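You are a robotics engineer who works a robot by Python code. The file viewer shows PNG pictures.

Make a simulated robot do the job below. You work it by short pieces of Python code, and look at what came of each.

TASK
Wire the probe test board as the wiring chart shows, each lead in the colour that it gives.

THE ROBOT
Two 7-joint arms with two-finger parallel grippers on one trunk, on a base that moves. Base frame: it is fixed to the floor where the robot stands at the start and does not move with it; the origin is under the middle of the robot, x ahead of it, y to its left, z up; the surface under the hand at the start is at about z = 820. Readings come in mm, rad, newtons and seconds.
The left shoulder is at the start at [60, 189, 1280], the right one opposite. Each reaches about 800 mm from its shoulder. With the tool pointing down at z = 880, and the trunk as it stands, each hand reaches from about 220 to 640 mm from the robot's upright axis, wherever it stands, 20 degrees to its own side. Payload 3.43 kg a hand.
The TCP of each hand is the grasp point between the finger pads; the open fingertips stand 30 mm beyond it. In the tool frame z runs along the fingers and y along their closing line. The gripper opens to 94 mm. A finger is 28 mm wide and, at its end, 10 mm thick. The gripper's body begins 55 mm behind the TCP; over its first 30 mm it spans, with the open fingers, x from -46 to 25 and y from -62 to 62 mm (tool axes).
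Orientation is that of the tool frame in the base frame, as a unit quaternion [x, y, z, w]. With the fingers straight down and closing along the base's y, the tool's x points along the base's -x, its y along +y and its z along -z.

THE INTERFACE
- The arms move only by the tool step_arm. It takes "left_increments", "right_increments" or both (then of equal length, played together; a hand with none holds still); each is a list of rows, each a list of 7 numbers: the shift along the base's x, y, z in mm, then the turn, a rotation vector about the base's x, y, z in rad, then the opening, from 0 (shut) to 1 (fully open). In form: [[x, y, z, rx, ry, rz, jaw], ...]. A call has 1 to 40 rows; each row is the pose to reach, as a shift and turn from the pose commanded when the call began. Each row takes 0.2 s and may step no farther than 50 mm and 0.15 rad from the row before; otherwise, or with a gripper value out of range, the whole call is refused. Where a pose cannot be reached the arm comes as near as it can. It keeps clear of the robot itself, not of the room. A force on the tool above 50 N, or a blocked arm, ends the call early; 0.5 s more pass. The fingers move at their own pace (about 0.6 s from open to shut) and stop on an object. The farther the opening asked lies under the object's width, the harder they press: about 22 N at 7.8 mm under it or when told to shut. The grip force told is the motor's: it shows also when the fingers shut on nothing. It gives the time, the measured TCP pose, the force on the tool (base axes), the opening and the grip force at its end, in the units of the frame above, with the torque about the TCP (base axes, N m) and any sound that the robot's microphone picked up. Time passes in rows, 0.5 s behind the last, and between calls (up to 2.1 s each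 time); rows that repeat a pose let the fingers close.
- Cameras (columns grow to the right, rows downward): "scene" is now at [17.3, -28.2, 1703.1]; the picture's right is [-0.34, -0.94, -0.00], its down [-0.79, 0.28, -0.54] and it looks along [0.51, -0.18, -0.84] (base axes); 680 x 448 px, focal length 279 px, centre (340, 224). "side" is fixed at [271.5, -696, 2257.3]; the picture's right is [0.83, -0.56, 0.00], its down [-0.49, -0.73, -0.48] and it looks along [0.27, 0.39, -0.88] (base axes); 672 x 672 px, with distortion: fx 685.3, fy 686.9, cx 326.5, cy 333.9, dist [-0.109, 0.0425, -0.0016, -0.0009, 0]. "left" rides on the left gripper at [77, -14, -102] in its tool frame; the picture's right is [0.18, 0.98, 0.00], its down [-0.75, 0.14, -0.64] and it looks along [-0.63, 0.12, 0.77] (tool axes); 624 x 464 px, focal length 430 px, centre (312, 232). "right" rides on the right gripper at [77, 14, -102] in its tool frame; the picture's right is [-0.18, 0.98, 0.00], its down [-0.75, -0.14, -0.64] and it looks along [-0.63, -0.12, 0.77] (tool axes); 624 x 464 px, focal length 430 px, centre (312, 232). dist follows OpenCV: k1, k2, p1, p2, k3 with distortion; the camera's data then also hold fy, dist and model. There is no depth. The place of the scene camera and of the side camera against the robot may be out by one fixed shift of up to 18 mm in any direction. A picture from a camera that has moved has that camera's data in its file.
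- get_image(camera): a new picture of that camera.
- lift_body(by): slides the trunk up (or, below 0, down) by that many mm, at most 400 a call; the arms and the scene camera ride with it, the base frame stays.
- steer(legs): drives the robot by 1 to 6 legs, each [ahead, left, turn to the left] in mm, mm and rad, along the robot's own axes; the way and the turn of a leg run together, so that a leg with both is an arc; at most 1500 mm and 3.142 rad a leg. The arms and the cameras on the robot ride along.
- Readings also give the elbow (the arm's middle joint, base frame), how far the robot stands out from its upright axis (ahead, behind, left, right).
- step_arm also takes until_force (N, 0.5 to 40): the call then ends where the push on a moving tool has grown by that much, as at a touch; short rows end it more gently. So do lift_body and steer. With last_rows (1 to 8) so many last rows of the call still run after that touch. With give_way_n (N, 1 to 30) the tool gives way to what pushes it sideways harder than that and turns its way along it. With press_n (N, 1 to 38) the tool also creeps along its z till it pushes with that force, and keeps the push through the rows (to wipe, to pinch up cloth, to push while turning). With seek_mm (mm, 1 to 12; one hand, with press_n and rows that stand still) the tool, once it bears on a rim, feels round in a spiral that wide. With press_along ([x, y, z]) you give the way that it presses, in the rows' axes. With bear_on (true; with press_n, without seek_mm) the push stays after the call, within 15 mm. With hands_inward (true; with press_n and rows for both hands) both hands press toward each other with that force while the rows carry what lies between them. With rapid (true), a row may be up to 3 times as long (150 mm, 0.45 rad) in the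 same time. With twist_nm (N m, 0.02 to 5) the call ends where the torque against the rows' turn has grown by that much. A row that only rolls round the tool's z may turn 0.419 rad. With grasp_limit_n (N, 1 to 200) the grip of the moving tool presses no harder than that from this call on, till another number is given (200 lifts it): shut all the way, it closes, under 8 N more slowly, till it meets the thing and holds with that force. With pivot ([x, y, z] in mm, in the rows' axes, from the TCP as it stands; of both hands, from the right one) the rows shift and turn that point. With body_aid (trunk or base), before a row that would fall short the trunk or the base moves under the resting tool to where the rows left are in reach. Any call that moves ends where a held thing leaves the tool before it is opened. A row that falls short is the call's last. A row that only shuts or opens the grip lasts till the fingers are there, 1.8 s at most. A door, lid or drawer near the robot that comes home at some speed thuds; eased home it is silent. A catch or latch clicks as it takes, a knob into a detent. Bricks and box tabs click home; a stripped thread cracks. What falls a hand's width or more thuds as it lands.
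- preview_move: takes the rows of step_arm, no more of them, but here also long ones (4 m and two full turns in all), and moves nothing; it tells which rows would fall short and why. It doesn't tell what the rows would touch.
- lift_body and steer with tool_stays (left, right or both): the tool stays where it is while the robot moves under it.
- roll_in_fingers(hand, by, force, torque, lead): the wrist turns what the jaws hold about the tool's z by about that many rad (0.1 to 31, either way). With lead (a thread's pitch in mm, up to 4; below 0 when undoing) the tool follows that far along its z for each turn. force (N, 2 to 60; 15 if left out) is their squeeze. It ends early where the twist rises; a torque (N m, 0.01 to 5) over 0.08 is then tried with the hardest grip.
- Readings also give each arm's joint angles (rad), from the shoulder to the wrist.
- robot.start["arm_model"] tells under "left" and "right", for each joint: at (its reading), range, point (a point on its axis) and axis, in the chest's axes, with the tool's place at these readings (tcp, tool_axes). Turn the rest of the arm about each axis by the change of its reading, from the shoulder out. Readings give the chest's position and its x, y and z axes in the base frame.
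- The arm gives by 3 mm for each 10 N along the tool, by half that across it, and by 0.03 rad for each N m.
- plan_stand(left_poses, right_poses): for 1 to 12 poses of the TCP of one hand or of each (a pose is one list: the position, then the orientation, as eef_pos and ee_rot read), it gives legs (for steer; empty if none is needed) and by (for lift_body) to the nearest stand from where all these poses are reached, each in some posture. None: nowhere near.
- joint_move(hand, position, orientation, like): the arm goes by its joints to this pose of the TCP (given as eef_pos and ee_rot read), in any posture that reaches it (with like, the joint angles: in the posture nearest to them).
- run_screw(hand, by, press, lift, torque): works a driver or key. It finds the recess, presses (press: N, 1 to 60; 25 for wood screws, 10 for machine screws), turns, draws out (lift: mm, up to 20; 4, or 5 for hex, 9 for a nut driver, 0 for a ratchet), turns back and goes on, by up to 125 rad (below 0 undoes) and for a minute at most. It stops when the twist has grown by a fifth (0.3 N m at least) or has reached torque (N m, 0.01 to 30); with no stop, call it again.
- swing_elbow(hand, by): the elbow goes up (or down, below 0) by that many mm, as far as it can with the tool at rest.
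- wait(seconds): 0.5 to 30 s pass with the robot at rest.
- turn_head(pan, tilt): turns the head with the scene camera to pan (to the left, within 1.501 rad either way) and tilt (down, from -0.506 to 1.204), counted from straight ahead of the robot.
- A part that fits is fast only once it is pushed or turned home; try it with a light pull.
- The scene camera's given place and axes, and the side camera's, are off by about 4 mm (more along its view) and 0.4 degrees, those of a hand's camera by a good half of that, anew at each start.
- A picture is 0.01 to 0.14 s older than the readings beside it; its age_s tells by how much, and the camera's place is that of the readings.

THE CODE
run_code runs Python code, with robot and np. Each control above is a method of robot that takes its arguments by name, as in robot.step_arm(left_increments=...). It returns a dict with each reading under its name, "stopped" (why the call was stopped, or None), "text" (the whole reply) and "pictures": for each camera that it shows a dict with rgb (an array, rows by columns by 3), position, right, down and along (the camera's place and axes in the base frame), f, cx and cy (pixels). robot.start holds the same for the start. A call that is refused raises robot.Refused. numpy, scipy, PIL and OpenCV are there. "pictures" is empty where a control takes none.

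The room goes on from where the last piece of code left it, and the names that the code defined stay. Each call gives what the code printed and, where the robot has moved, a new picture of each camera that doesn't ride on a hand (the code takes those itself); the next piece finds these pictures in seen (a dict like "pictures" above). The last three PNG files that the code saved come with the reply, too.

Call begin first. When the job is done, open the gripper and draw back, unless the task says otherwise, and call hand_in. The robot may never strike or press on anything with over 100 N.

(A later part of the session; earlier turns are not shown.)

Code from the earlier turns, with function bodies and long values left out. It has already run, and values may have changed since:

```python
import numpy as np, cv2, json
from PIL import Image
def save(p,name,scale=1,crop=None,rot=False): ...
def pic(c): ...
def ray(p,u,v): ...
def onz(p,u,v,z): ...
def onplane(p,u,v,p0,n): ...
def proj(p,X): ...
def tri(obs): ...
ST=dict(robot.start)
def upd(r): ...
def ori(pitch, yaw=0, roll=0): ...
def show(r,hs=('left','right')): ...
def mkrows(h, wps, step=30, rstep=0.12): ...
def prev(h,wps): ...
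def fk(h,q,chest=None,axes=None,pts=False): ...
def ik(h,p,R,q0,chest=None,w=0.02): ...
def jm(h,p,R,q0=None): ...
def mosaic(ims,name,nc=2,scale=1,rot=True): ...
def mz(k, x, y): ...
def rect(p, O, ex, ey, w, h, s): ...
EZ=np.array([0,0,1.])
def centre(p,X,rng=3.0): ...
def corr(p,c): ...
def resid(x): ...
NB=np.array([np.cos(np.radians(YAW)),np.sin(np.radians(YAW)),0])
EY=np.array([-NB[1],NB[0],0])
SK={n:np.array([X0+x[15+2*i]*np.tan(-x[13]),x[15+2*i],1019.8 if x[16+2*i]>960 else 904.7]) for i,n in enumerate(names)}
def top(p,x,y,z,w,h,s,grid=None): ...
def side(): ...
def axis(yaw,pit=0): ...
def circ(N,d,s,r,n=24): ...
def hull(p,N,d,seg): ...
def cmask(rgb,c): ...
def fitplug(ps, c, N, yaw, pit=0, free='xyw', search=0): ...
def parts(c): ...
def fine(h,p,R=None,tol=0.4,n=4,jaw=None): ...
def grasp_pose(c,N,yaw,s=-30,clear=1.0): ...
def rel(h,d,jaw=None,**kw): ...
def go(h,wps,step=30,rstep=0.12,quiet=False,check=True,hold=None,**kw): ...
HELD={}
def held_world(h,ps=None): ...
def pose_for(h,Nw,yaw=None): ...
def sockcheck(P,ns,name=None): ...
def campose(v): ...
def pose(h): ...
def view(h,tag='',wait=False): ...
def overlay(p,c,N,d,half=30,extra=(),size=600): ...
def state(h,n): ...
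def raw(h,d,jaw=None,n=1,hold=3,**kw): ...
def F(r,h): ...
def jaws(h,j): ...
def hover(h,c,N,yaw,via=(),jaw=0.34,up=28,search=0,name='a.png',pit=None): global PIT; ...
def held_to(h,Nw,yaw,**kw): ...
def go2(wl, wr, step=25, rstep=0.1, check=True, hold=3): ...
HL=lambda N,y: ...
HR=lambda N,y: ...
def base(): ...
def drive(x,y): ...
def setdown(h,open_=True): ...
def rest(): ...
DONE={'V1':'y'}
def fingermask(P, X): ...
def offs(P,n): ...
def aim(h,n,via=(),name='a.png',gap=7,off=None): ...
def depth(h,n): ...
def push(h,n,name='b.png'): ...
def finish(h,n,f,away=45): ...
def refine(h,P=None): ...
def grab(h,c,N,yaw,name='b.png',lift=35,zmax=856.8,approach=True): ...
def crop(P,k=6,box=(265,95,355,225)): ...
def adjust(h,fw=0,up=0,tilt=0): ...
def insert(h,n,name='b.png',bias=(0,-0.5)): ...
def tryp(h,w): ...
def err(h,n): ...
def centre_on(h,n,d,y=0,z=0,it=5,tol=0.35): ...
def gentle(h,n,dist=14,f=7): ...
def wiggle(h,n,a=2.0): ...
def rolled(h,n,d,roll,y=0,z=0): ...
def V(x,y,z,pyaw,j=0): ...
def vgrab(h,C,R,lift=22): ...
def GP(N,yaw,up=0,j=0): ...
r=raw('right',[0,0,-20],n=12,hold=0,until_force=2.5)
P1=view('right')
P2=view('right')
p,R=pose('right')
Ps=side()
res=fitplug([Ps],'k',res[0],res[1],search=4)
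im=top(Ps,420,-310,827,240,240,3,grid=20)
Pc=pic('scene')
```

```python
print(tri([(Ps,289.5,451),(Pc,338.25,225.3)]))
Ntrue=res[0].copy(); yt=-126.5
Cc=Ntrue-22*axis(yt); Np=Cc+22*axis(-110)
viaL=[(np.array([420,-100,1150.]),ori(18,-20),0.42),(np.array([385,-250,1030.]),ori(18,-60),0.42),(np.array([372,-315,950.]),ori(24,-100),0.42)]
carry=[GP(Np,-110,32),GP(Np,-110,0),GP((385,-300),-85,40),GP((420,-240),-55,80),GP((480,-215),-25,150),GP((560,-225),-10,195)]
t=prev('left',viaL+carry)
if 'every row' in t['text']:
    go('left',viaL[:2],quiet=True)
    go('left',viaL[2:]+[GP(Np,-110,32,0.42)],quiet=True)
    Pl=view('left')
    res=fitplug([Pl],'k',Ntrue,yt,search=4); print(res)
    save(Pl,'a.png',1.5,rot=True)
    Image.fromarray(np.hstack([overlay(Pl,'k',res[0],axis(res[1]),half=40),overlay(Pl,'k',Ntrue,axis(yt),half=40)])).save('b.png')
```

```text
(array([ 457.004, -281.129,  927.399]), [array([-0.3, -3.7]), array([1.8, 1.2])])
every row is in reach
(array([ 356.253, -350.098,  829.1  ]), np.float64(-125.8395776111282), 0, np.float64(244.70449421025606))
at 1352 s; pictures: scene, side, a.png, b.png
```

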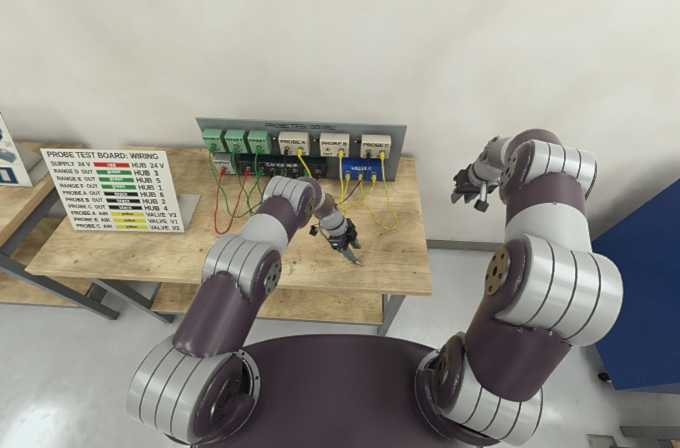

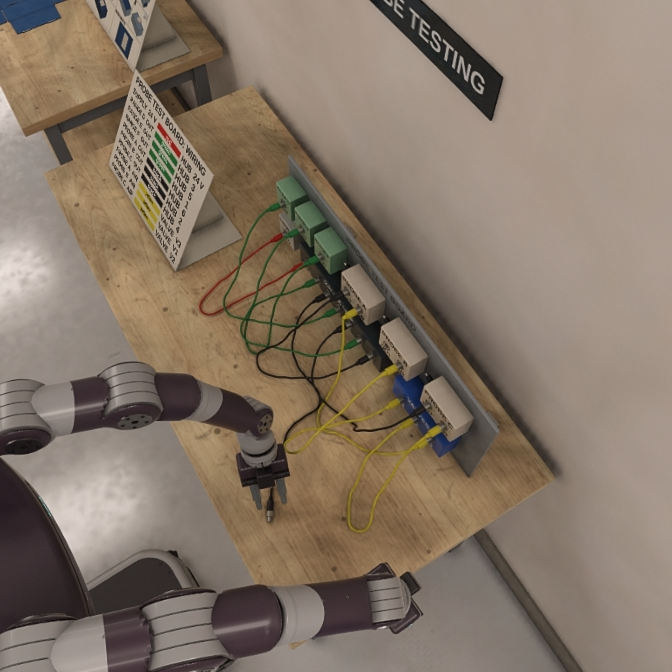

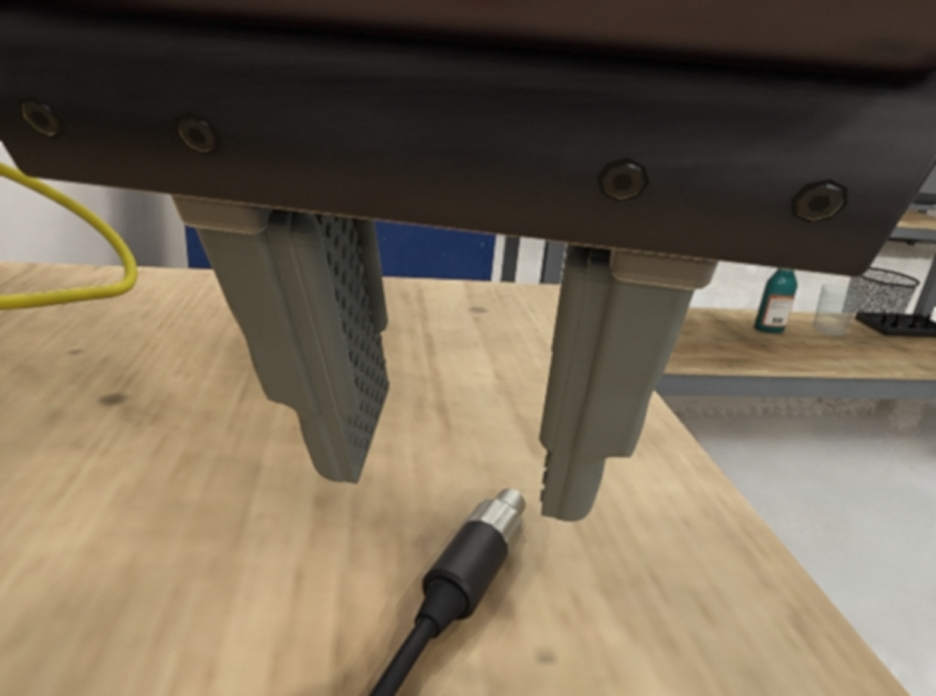

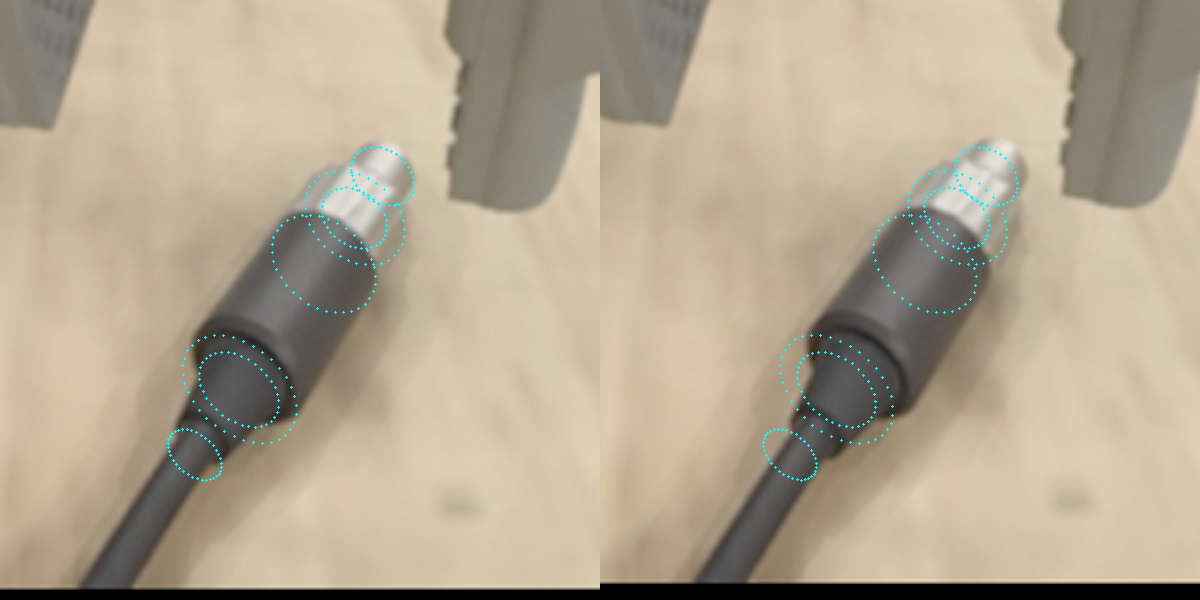

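```python
Ntrue=res[0]+1.0*axis(res[1]); Cc=Ntrue-22*axis(res[1]); Np=Cc+22*axis(-106)
grab('left','k',Np,-106,name='a.png',lift=20)
print(ST['left_joint angles'],HELD['left'])
```

```text
touch z 854.3 stopped [-0.1, 0.1, -0.4]
width 13.7 fw 29.0 down 24.1
 seat shift 7.0
[-0.3, 1.407, 0.157, 1.082, 0.834, 0.661, -2.253] {'c': 'k', 'N': array([-14.758,   0.   ,  34.831]), 'd': array([-0.89 ,  0.   ,  0.455])}
at 1360 s; pictures: scene, side, a.png
```

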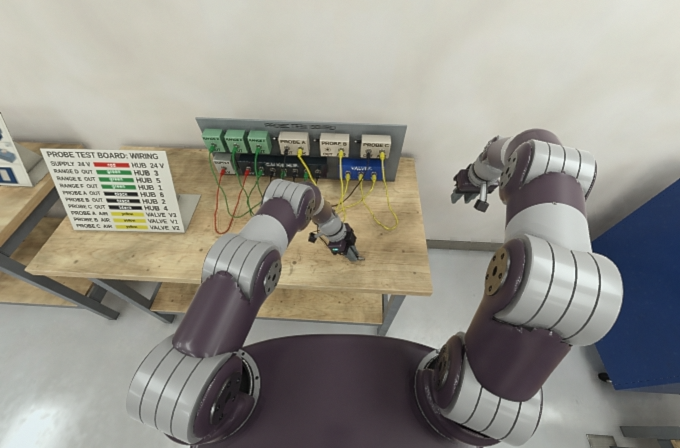

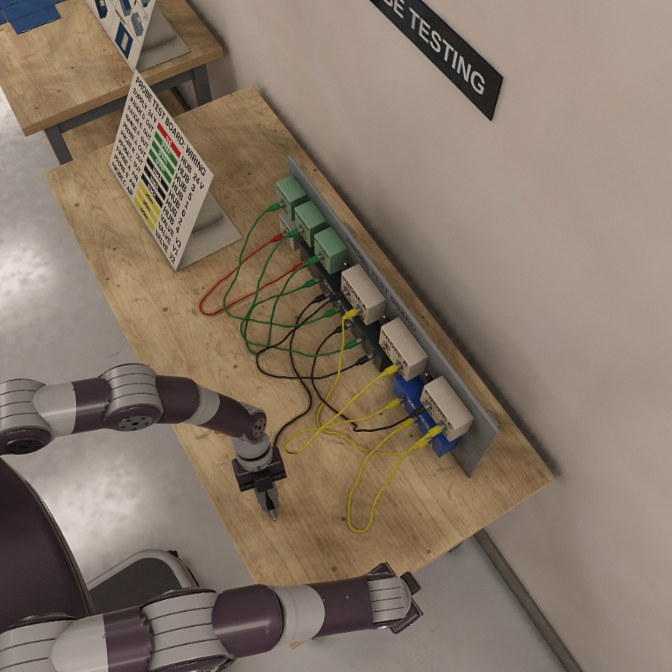

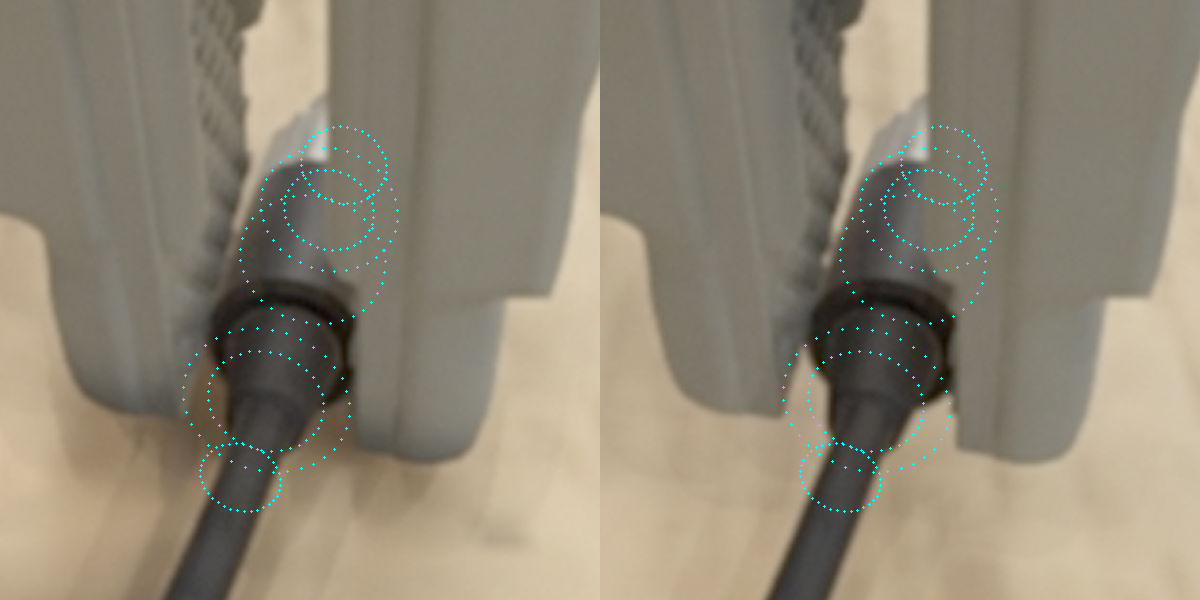

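```python
raw('left',[0,0,-14],n=3,hold=0)
r=raw('left',[0,0,-11],n=8,hold=0,until_force=2.5)
upd(robot.wait(seconds=.5)); print(pose('left')[0], bool(r['stopped']))
raw('left',[0,0,1.2],n=1,hold=0)
jaws('left',0.18)
upd(robot.wait(seconds=1))
Pl=view('left')
p,R=pose('left')
ims=[]
for fw in (34,38):
    N2=np.array([p[0],p[1],829.1])+fw*axis(-106)
    ims.append(overlay(Pl,'k',N2,axis(-106),half=30))
Image.fromarray(np.hstack(ims)).save('a.png')
```

```text
[ 371.777 -324.189  853.833] True
at 1365 s; pictures: scene, side, a.png
```

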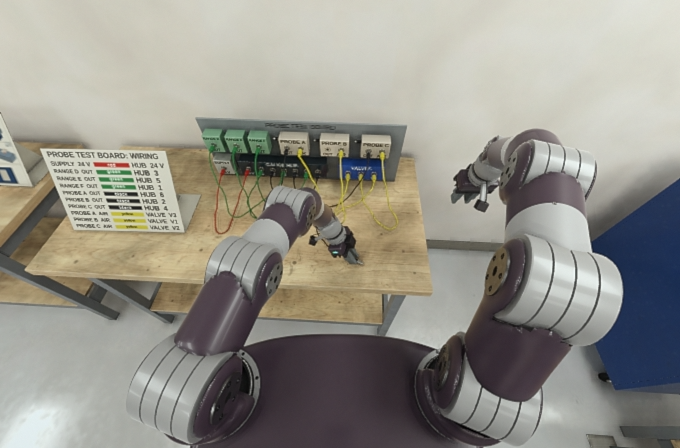

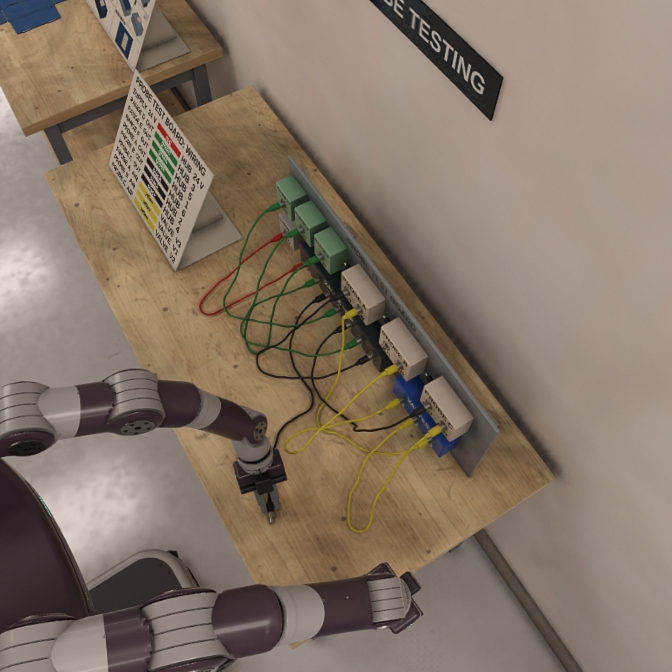

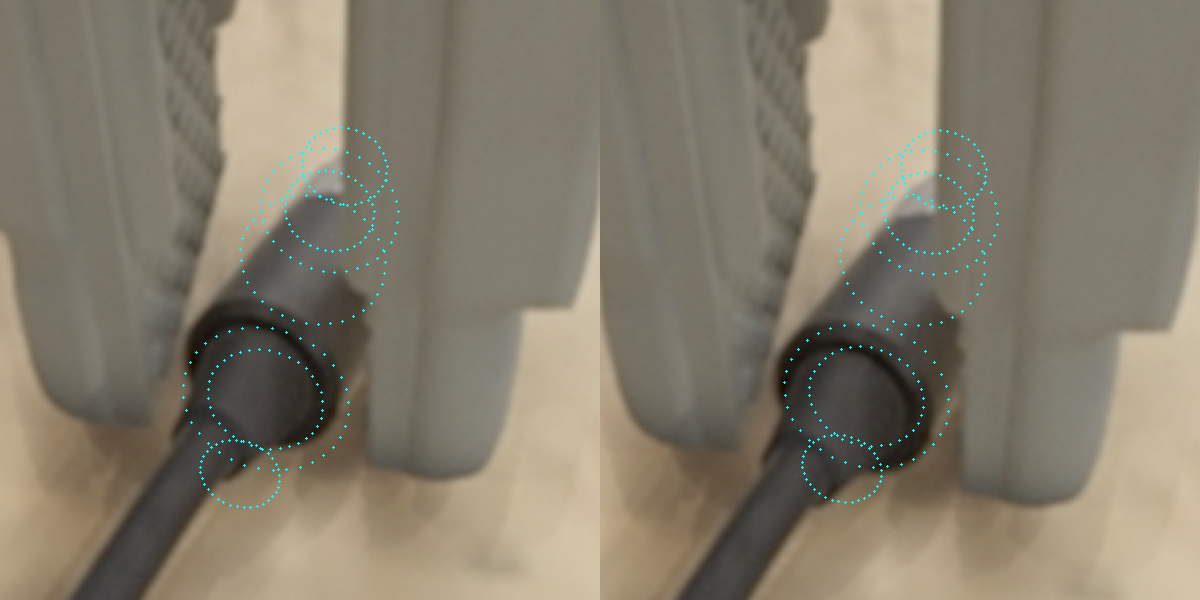

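```python
jaws('left',0.24)
d=5.5*axis(-112)
raw('left',[d[0],d[1],0.5],n=2,hold=1)
p,R=pose('left')
grab('left','k',np.array([p[0],p[1],829.1])+31*axis(-106),-106,name='a.png',lift=20,approach=False)
print(HELD['left'])
```

```text
touch z 853.2 stopped [-0.1, -0.3, 0.5]
width 13.5 fw 29.0 down 24.1
 seat shift 0.6
{'c': 'k', 'N': array([-15.342,   0.   ,  35.078]), 'd': array([-0.891,  0.   ,  0.454])}
at 1371 s; pictures: scene, side, a.png
```

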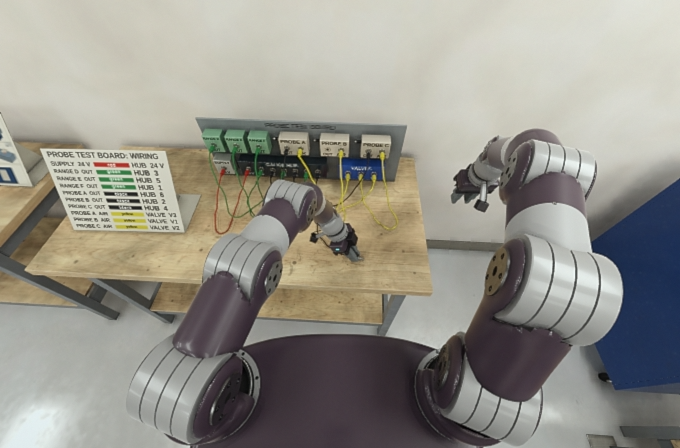

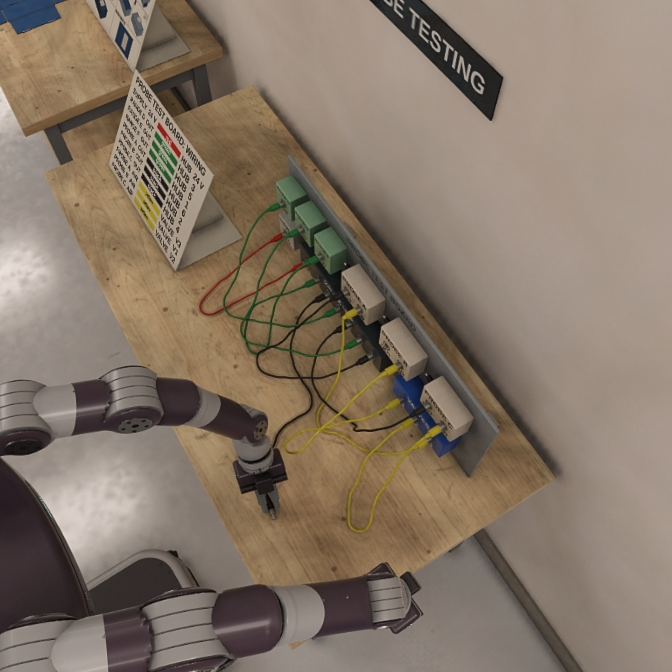

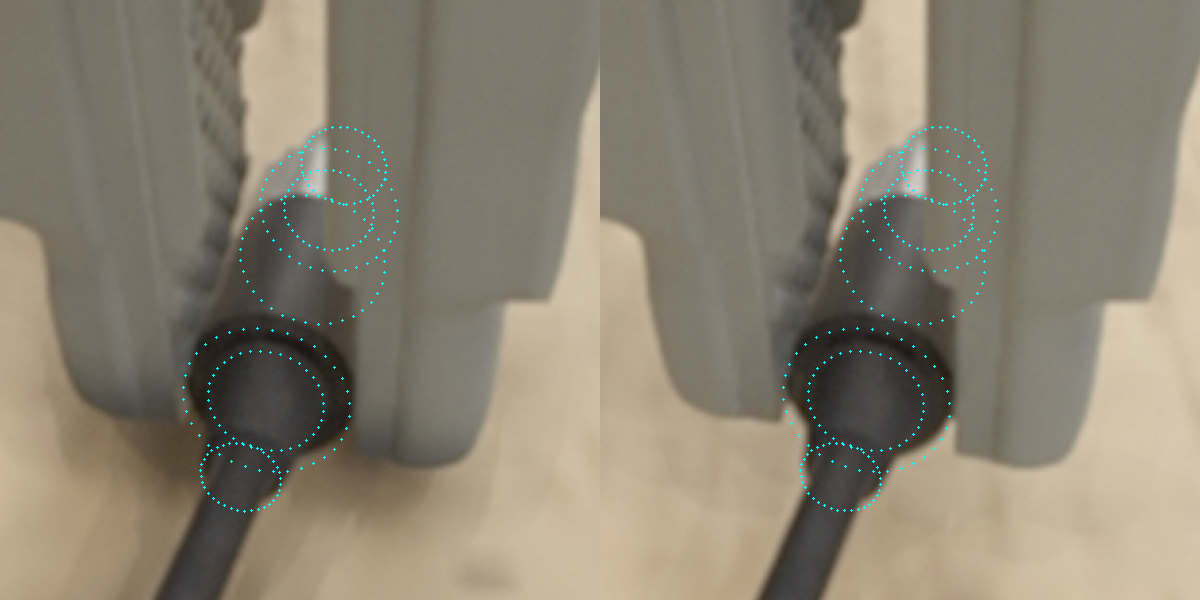

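```python
adjust('left',tilt=-1.5)
r=upd(robot.lift_body(by=-75,tool_stays='left')); print(r['stopped'],held_world('left')[0],ST['left_joint angles'],ST['chest position'])
def HP(N,yaw,pit):
    R=ori(pit,yaw); return (np.array(N,float)-R.apply(HELD['left']['N']),R)
wps=[HP([365,-300,868],-90,24),HP([390,-235,895],-60,16),HP([440,-200,945],-30,12),HP([510,-207,1000],-12,16),HP([590,-228,1022],-5,24)]
q=np.array(ST['left_joint angles'])
for w in wps:
    q,e=ik('left',w[0],w[1],q); print(np.round(q,2),round(e,1))
t=prev('left',wps)
```

```text
None [ 362.727 -356.24   849.666] [-0.311, 1.203, 0.25, 1.161, 0.803, 0.681, -2.203] [-117.7, -279.9, 1231.4]
[-0.22  1.    0.37  1.37  0.96  0.5  -2.22] 0.0
[-0.18  0.9   0.26  1.61  0.86  0.28 -1.69] 0.0
[-0.17  0.89  0.12  1.58  0.2   0.37 -0.53] 0.0
[-0.2   0.95  0.01  1.37  0.    0.53 -0.01] 0.0
[-0.23  1.15 -0.09  1.03 -0.1   0.63  0.22] 0.0
every row is in reach
at 1375 s; pictures: scene, side
```

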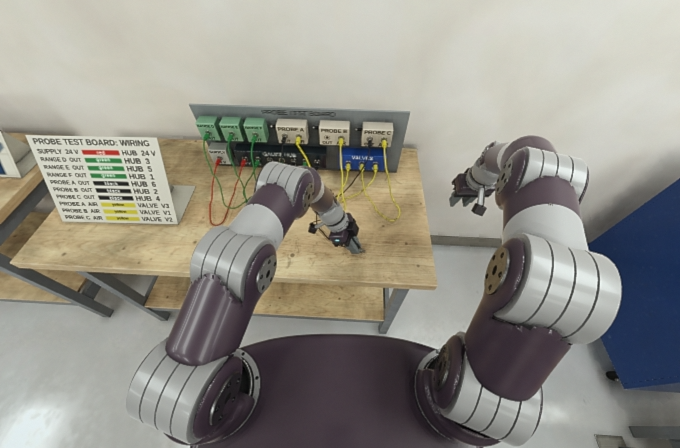

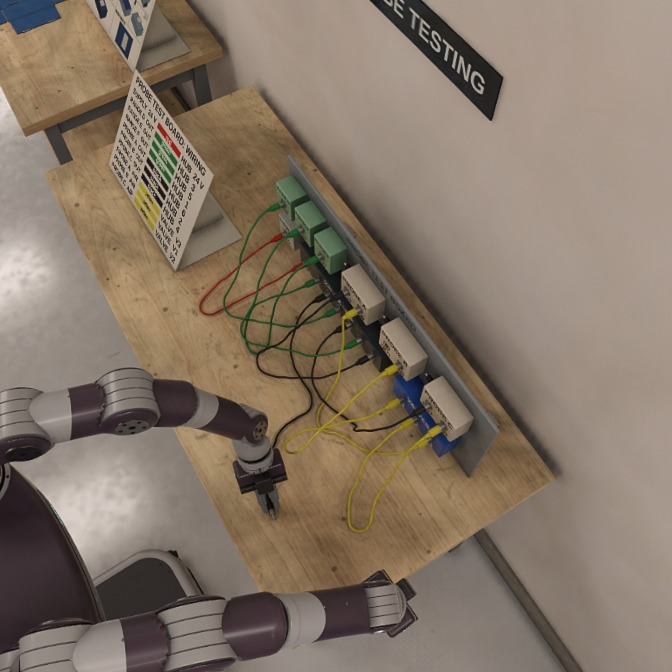

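```python
go('left',wps[:3],step=14,rstep=0.08)
Ps=side(); save(Ps,'a.png',3,crop=(170,260,470,560))
go('left',wps[3:],step=12,rstep=0.08)
print(ST['left_joint angles'])
Ps=side(); save(Ps,'b.png',3,crop=(170,260,470,560))
Pl=view('left'); save(Pl,'c.png',1.5,rot=True)
```

```text
t 1379.7 stopped None
  left [416.9, -188.1, 974.8] pitch 12.0 roll 0.1 yaw -29.9 F [0.5, -0.1, -0.2] T [0.01, 0.01, -0.01] w 13.4 g 22.7
t 1383.4 stopped None
  left [559.4, -226.8, 1048.2] pitch 23.8 roll -0.2 yaw -5.1 F [-0.1, 0.4, 0.8] T [-0.02, 0.03, 0.0] w 13.4 g 21.9
[-0.229, 1.18, -0.157, 1.084, -0.094, 0.621, 0.208]
at 1383 s; pictures: scene, side, a.png, b.png, c.png
```

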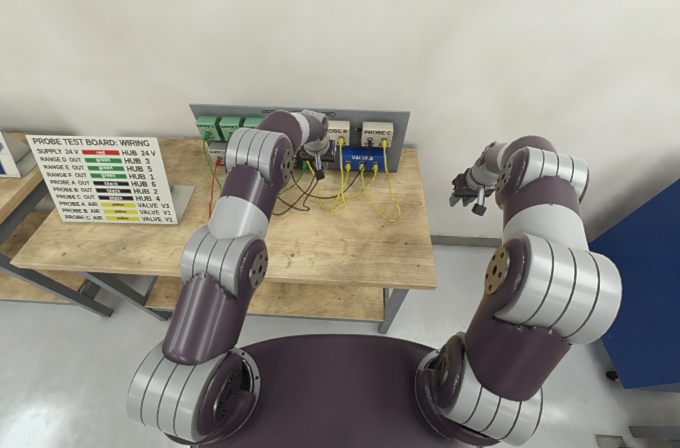

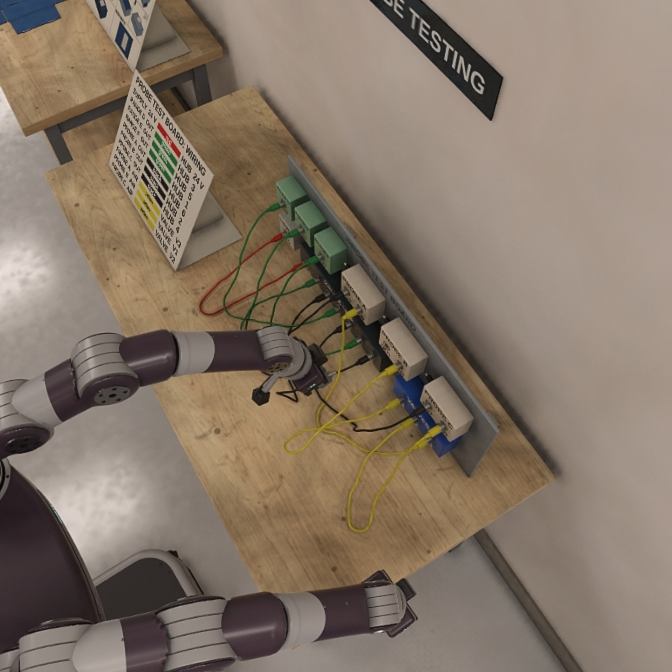

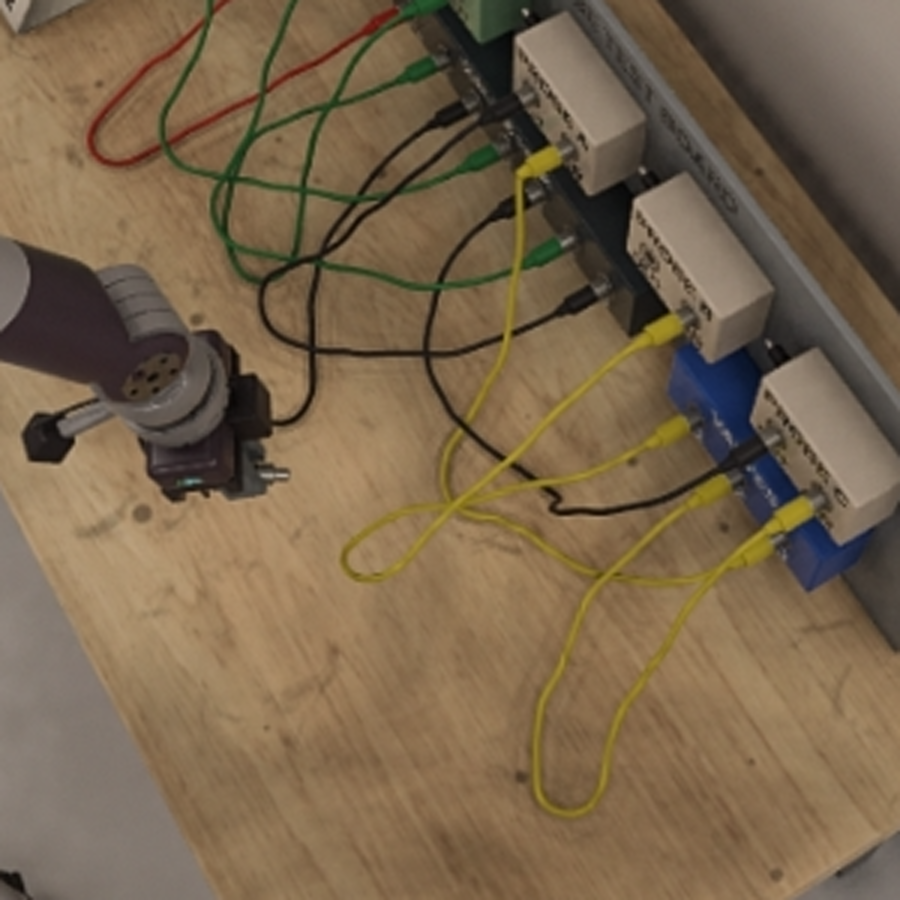

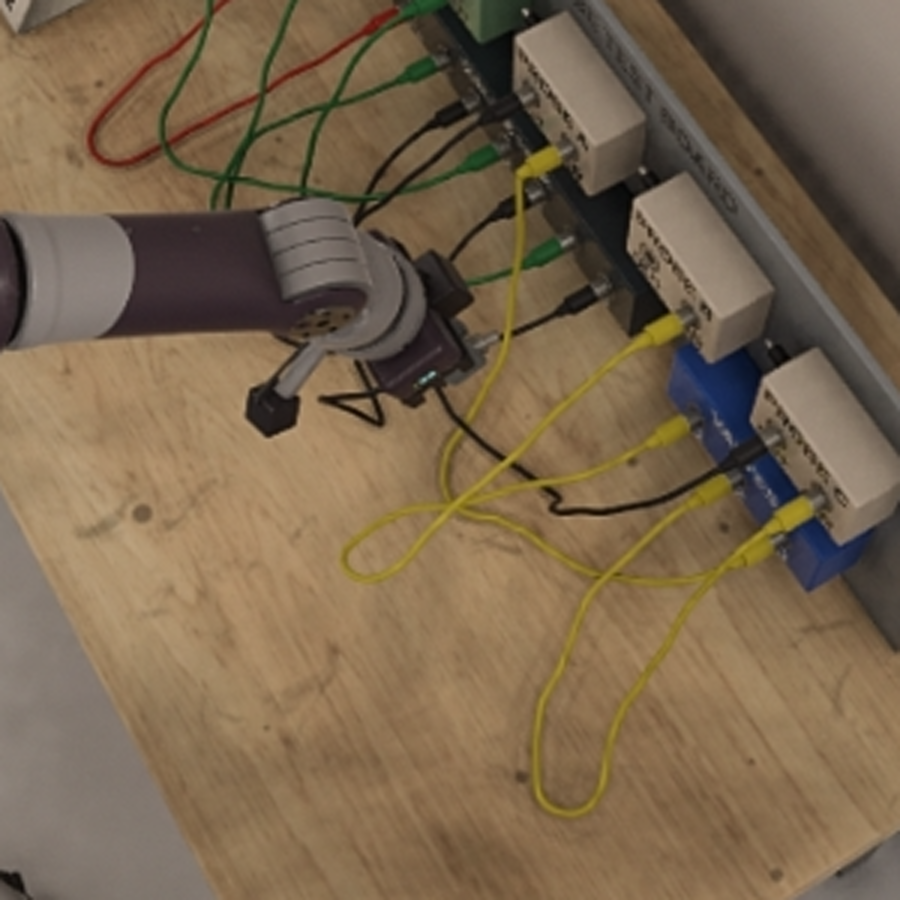

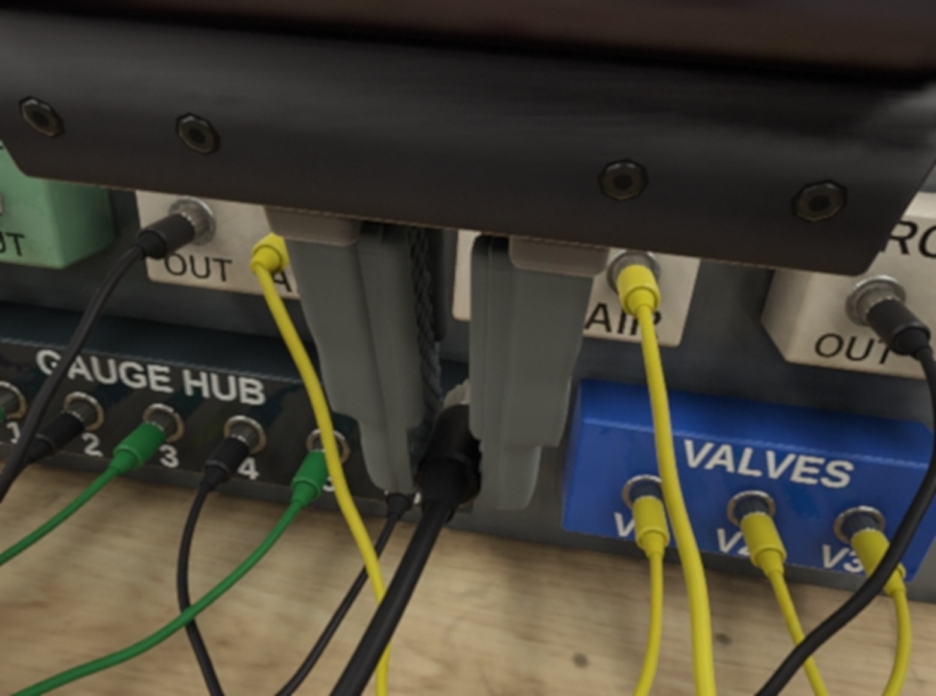

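```python
r=upd(robot.steer(legs=[[95,-30,0]],tool_stays='left')); print(r['stopped'],base(),held_world('left')[0],ST['left_joint angles'],pose('right')[0])
t=prev('left',[HL([660,-236,1021],-3.2),HL(np.array(SK['Bo'])+12*NB,-3.2)])
if 'every row' in t['text']:
    go('left',[HL([660,-236,1021],-3.2)],step=10)
    aim('left','Bo',name='a.png')
    print(ST['left_ft_force'],ST['left_joint angles'])
    Ps=side(); save(Ps,'b.png',3,crop=(200,260,500,560))
```

```text
None [ -25.9   -310.2     -0.004] [ 589.487 -225.334 1023.708] [-0.213, 0.805, 0.01, 1.642, -0.178, 0.271, 0.288] [ 533.161 -669.183 1020.762]
every row is in reach
t 1388.2 stopped None
  left [628.7, -235.4, 1044.3] pitch 28.5 roll -0.1 yaw -3.4 F [-0.3, -0.4, 0.0] T [-0.02, -0.02, -0.01] w 13.4 g 22.1
 aim Bo {} err -1.9 -1.2 depth -15.6
 aim Bo {} err 0.3 -0.0 depth -14.4
[-0.1, -0.3, -0.7] [-0.202, 1.189, -0.12, 1.058, -0.134, 0.52, 0.255]
at 1391 s; pictures: scene, side, a.png, b.png
```

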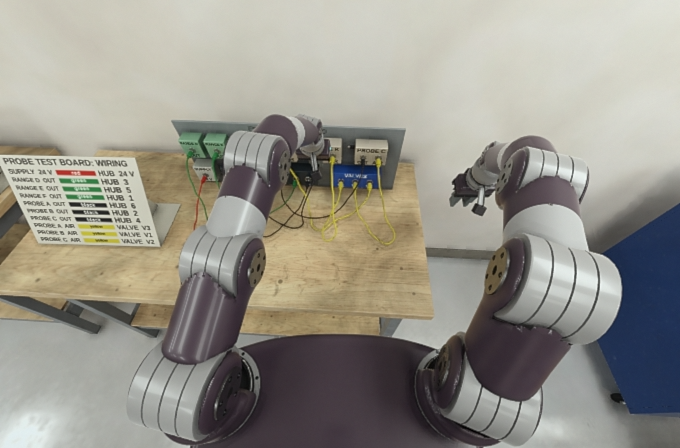

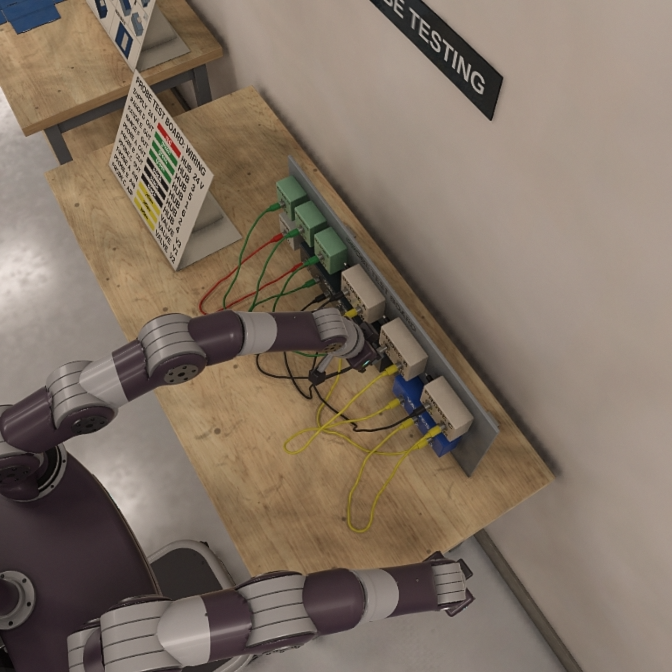

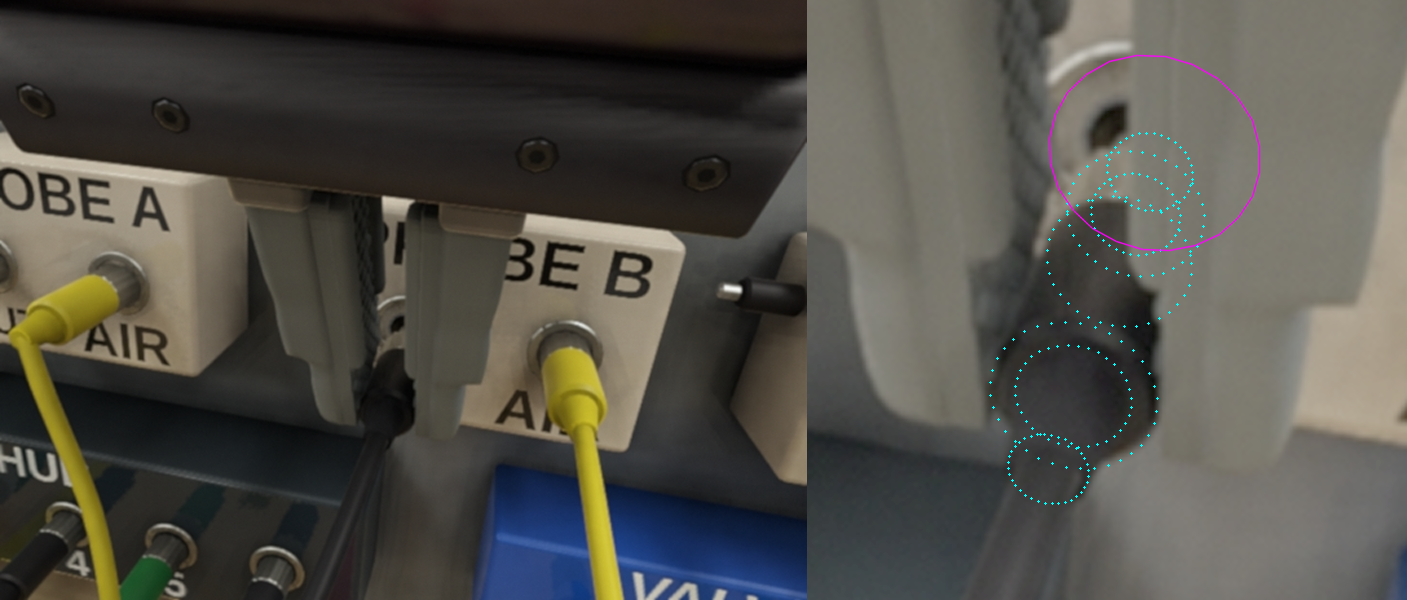

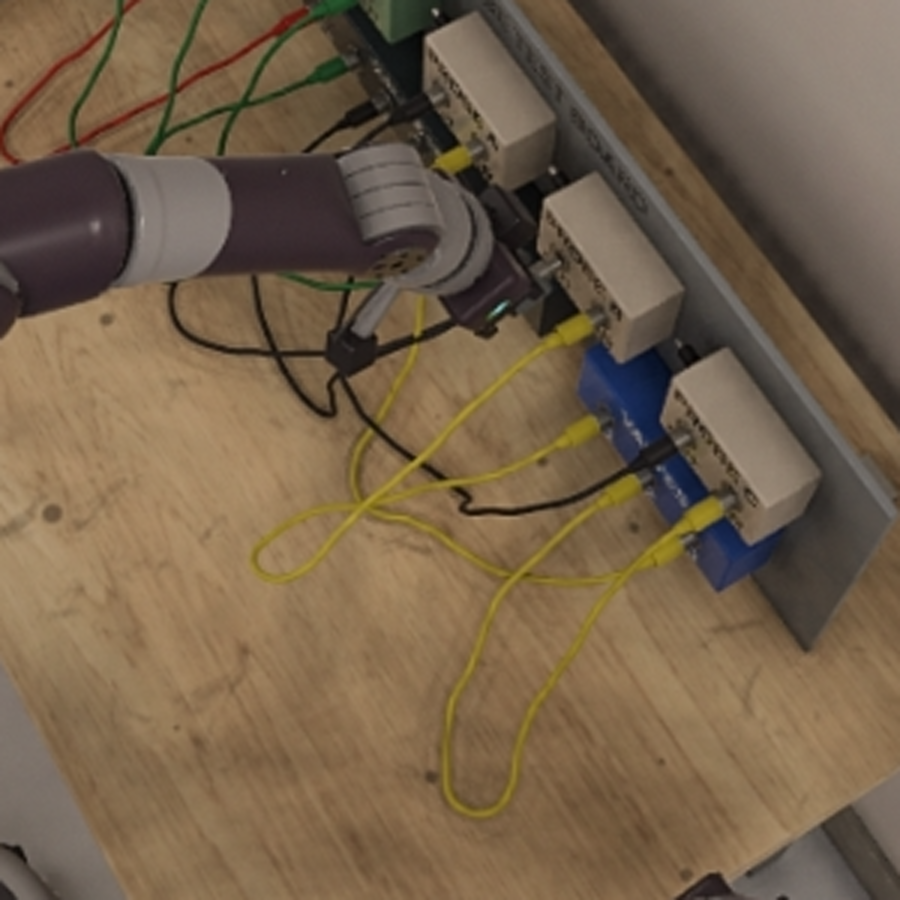

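```python
raw('left',list(1.4*EY+1.3*EZ),n=1,hold=3)
print(state('left','Bo'))
hd=gentle('left','Bo',13,7)
wiggle('left','Bo',1.6)
Pl=view('left')
im=np.ascontiguousarray(cv2.resize(Pl['rgb'],None,fx=5,fy=5,interpolation=cv2.INTER_CUBIC))[::-1,::-1]
Image.fromarray(np.ascontiguousarray(im[900:1900,700:2500])).save('a.png')
```

```text
depth -14.8 y 1.0 z 2.0
depth -7.0 y 0.7 z 0.6 [0.1, 0.6, -0.5] stopped None
   depth -7.0 y 0.7 z 0.6 [-0.1  0.3 -1.2]
   depth -7.9 y 1.0 z 1.5 [ 0.8  3.1 -2. ]
   depth -8.0 y 0.6 z 1.0 [-1.3  2.3 -4.3]
   depth -6.6 y 1.2 z 1.5 [-3.1  2.9 -0.5]
 dFy 2.8 dFz 3.8
at 1400 s; pictures: scene, side, a.png
```

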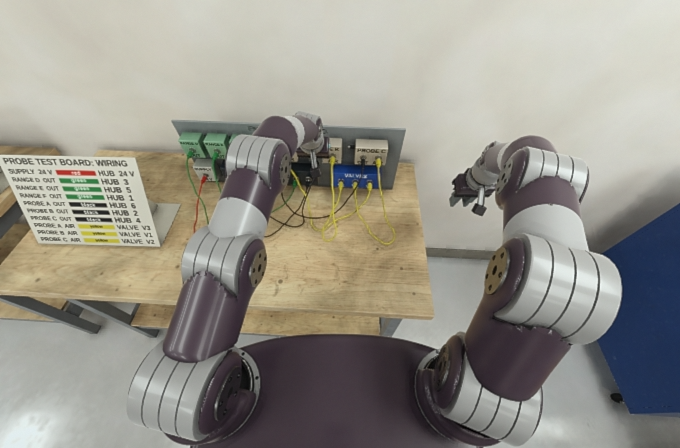

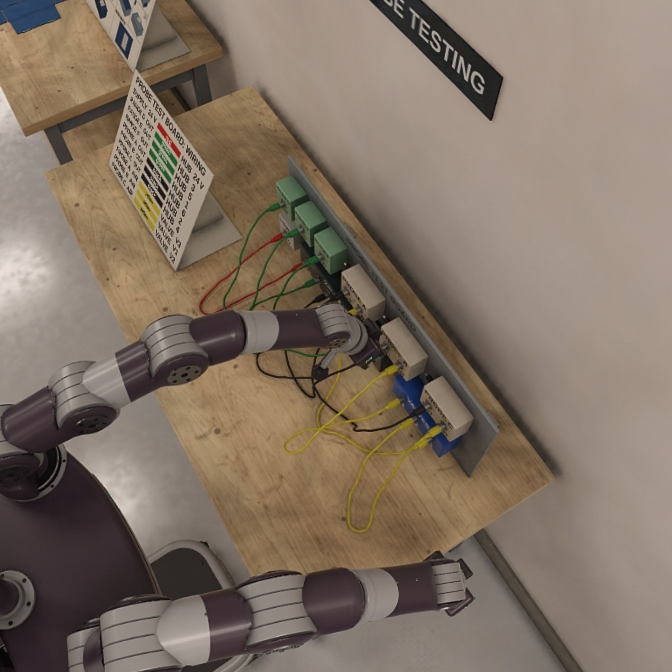

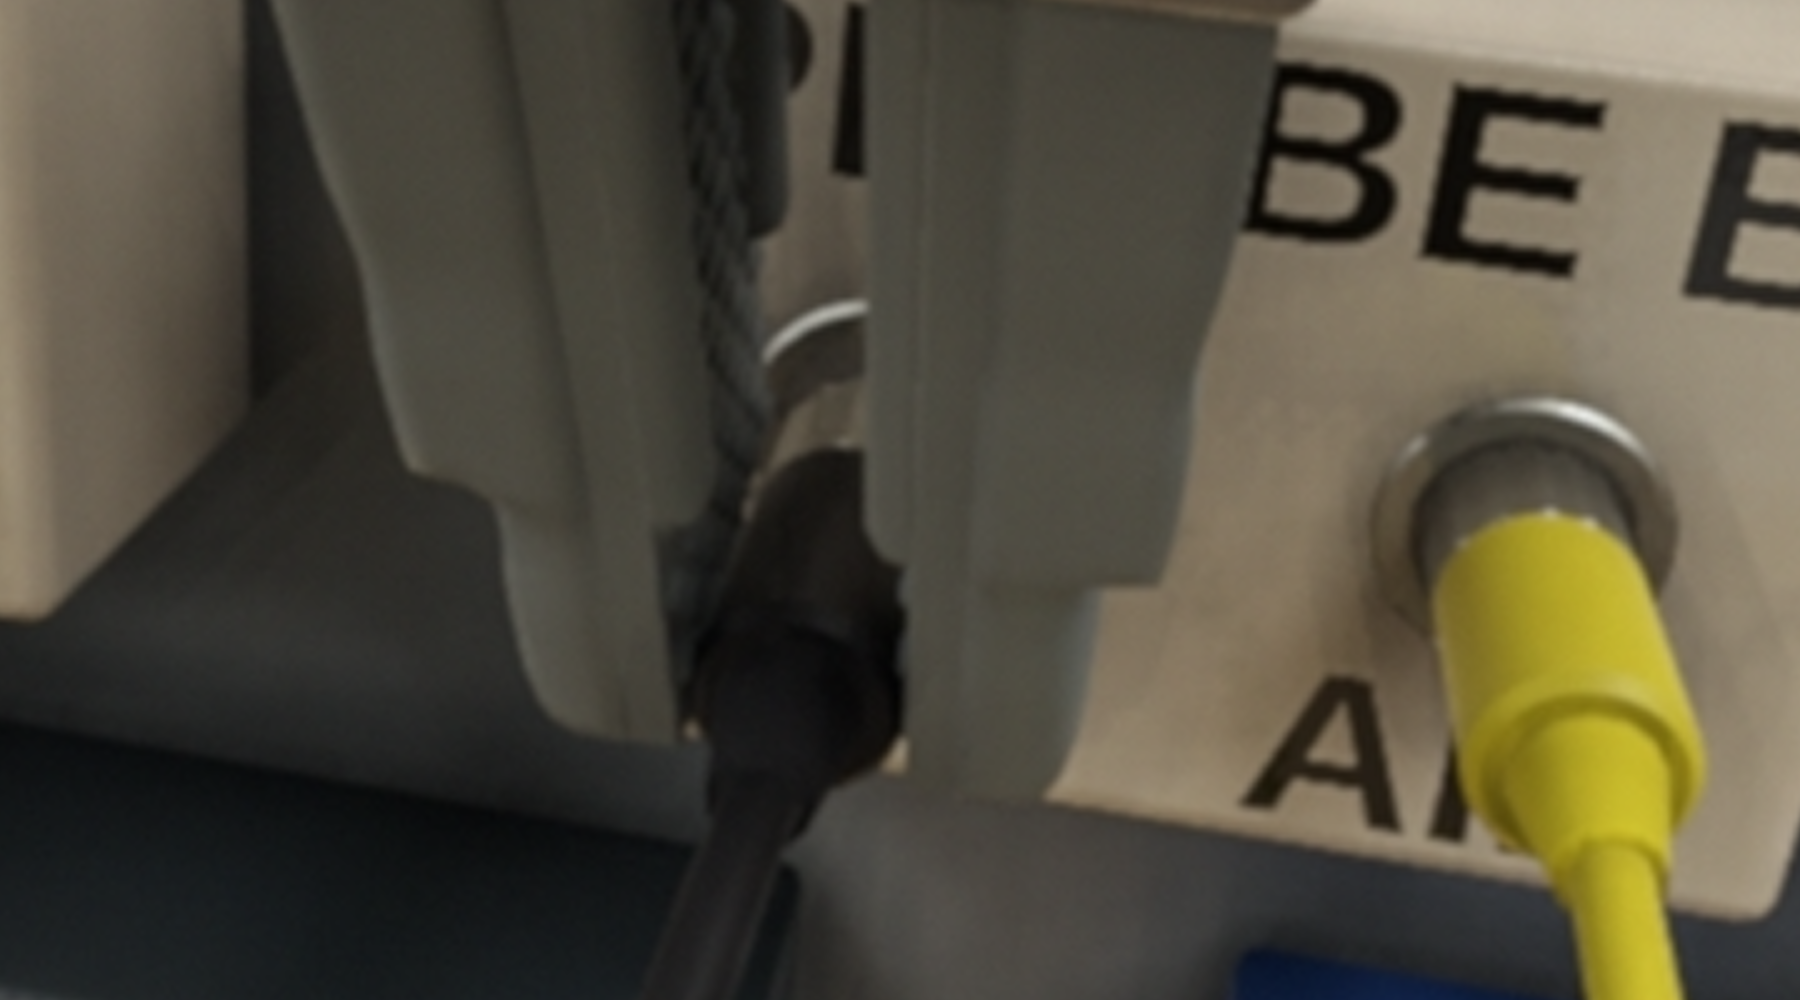

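```python
raw('left',list(1.0*EY-0.8*EZ),n=1,hold=2)
hd=gentle('left','Bo',12,20)
if hd and 'snap' in str(hd):
    finish('left','Bo',F(upd(robot.wait(seconds=.5)),'left'))
print(len(DONE),DONE)
Pl=view('left'); save(Pl,'a.png',2,rot=True)
```

```text
HEARD snap
depth -2.9 y 3.0 z 1.8 [-17.9, -0.3, 3.4]  snap
 pull 6.2 N depth -3.3 -> -3.3
20 {'V1': 'y', 'H4': 'k', 'H2': 'k', 'H1': 'g', 'F': 'g', 'S': 'r', 'H24': 'r', 'H3': 'g', 'D': 'g', 'Ba': 'y', 'V3': 'y', 'H5': 'g', 'E': 'g', 'H6': 'k', 'Ao': 'k', 'V2': 'y', 'Ca': 'y', 'Aa': 'y', 'Co': 'k', 'Bo': 'k'}
at 1410 s; pictures: scene, side, a.png
```

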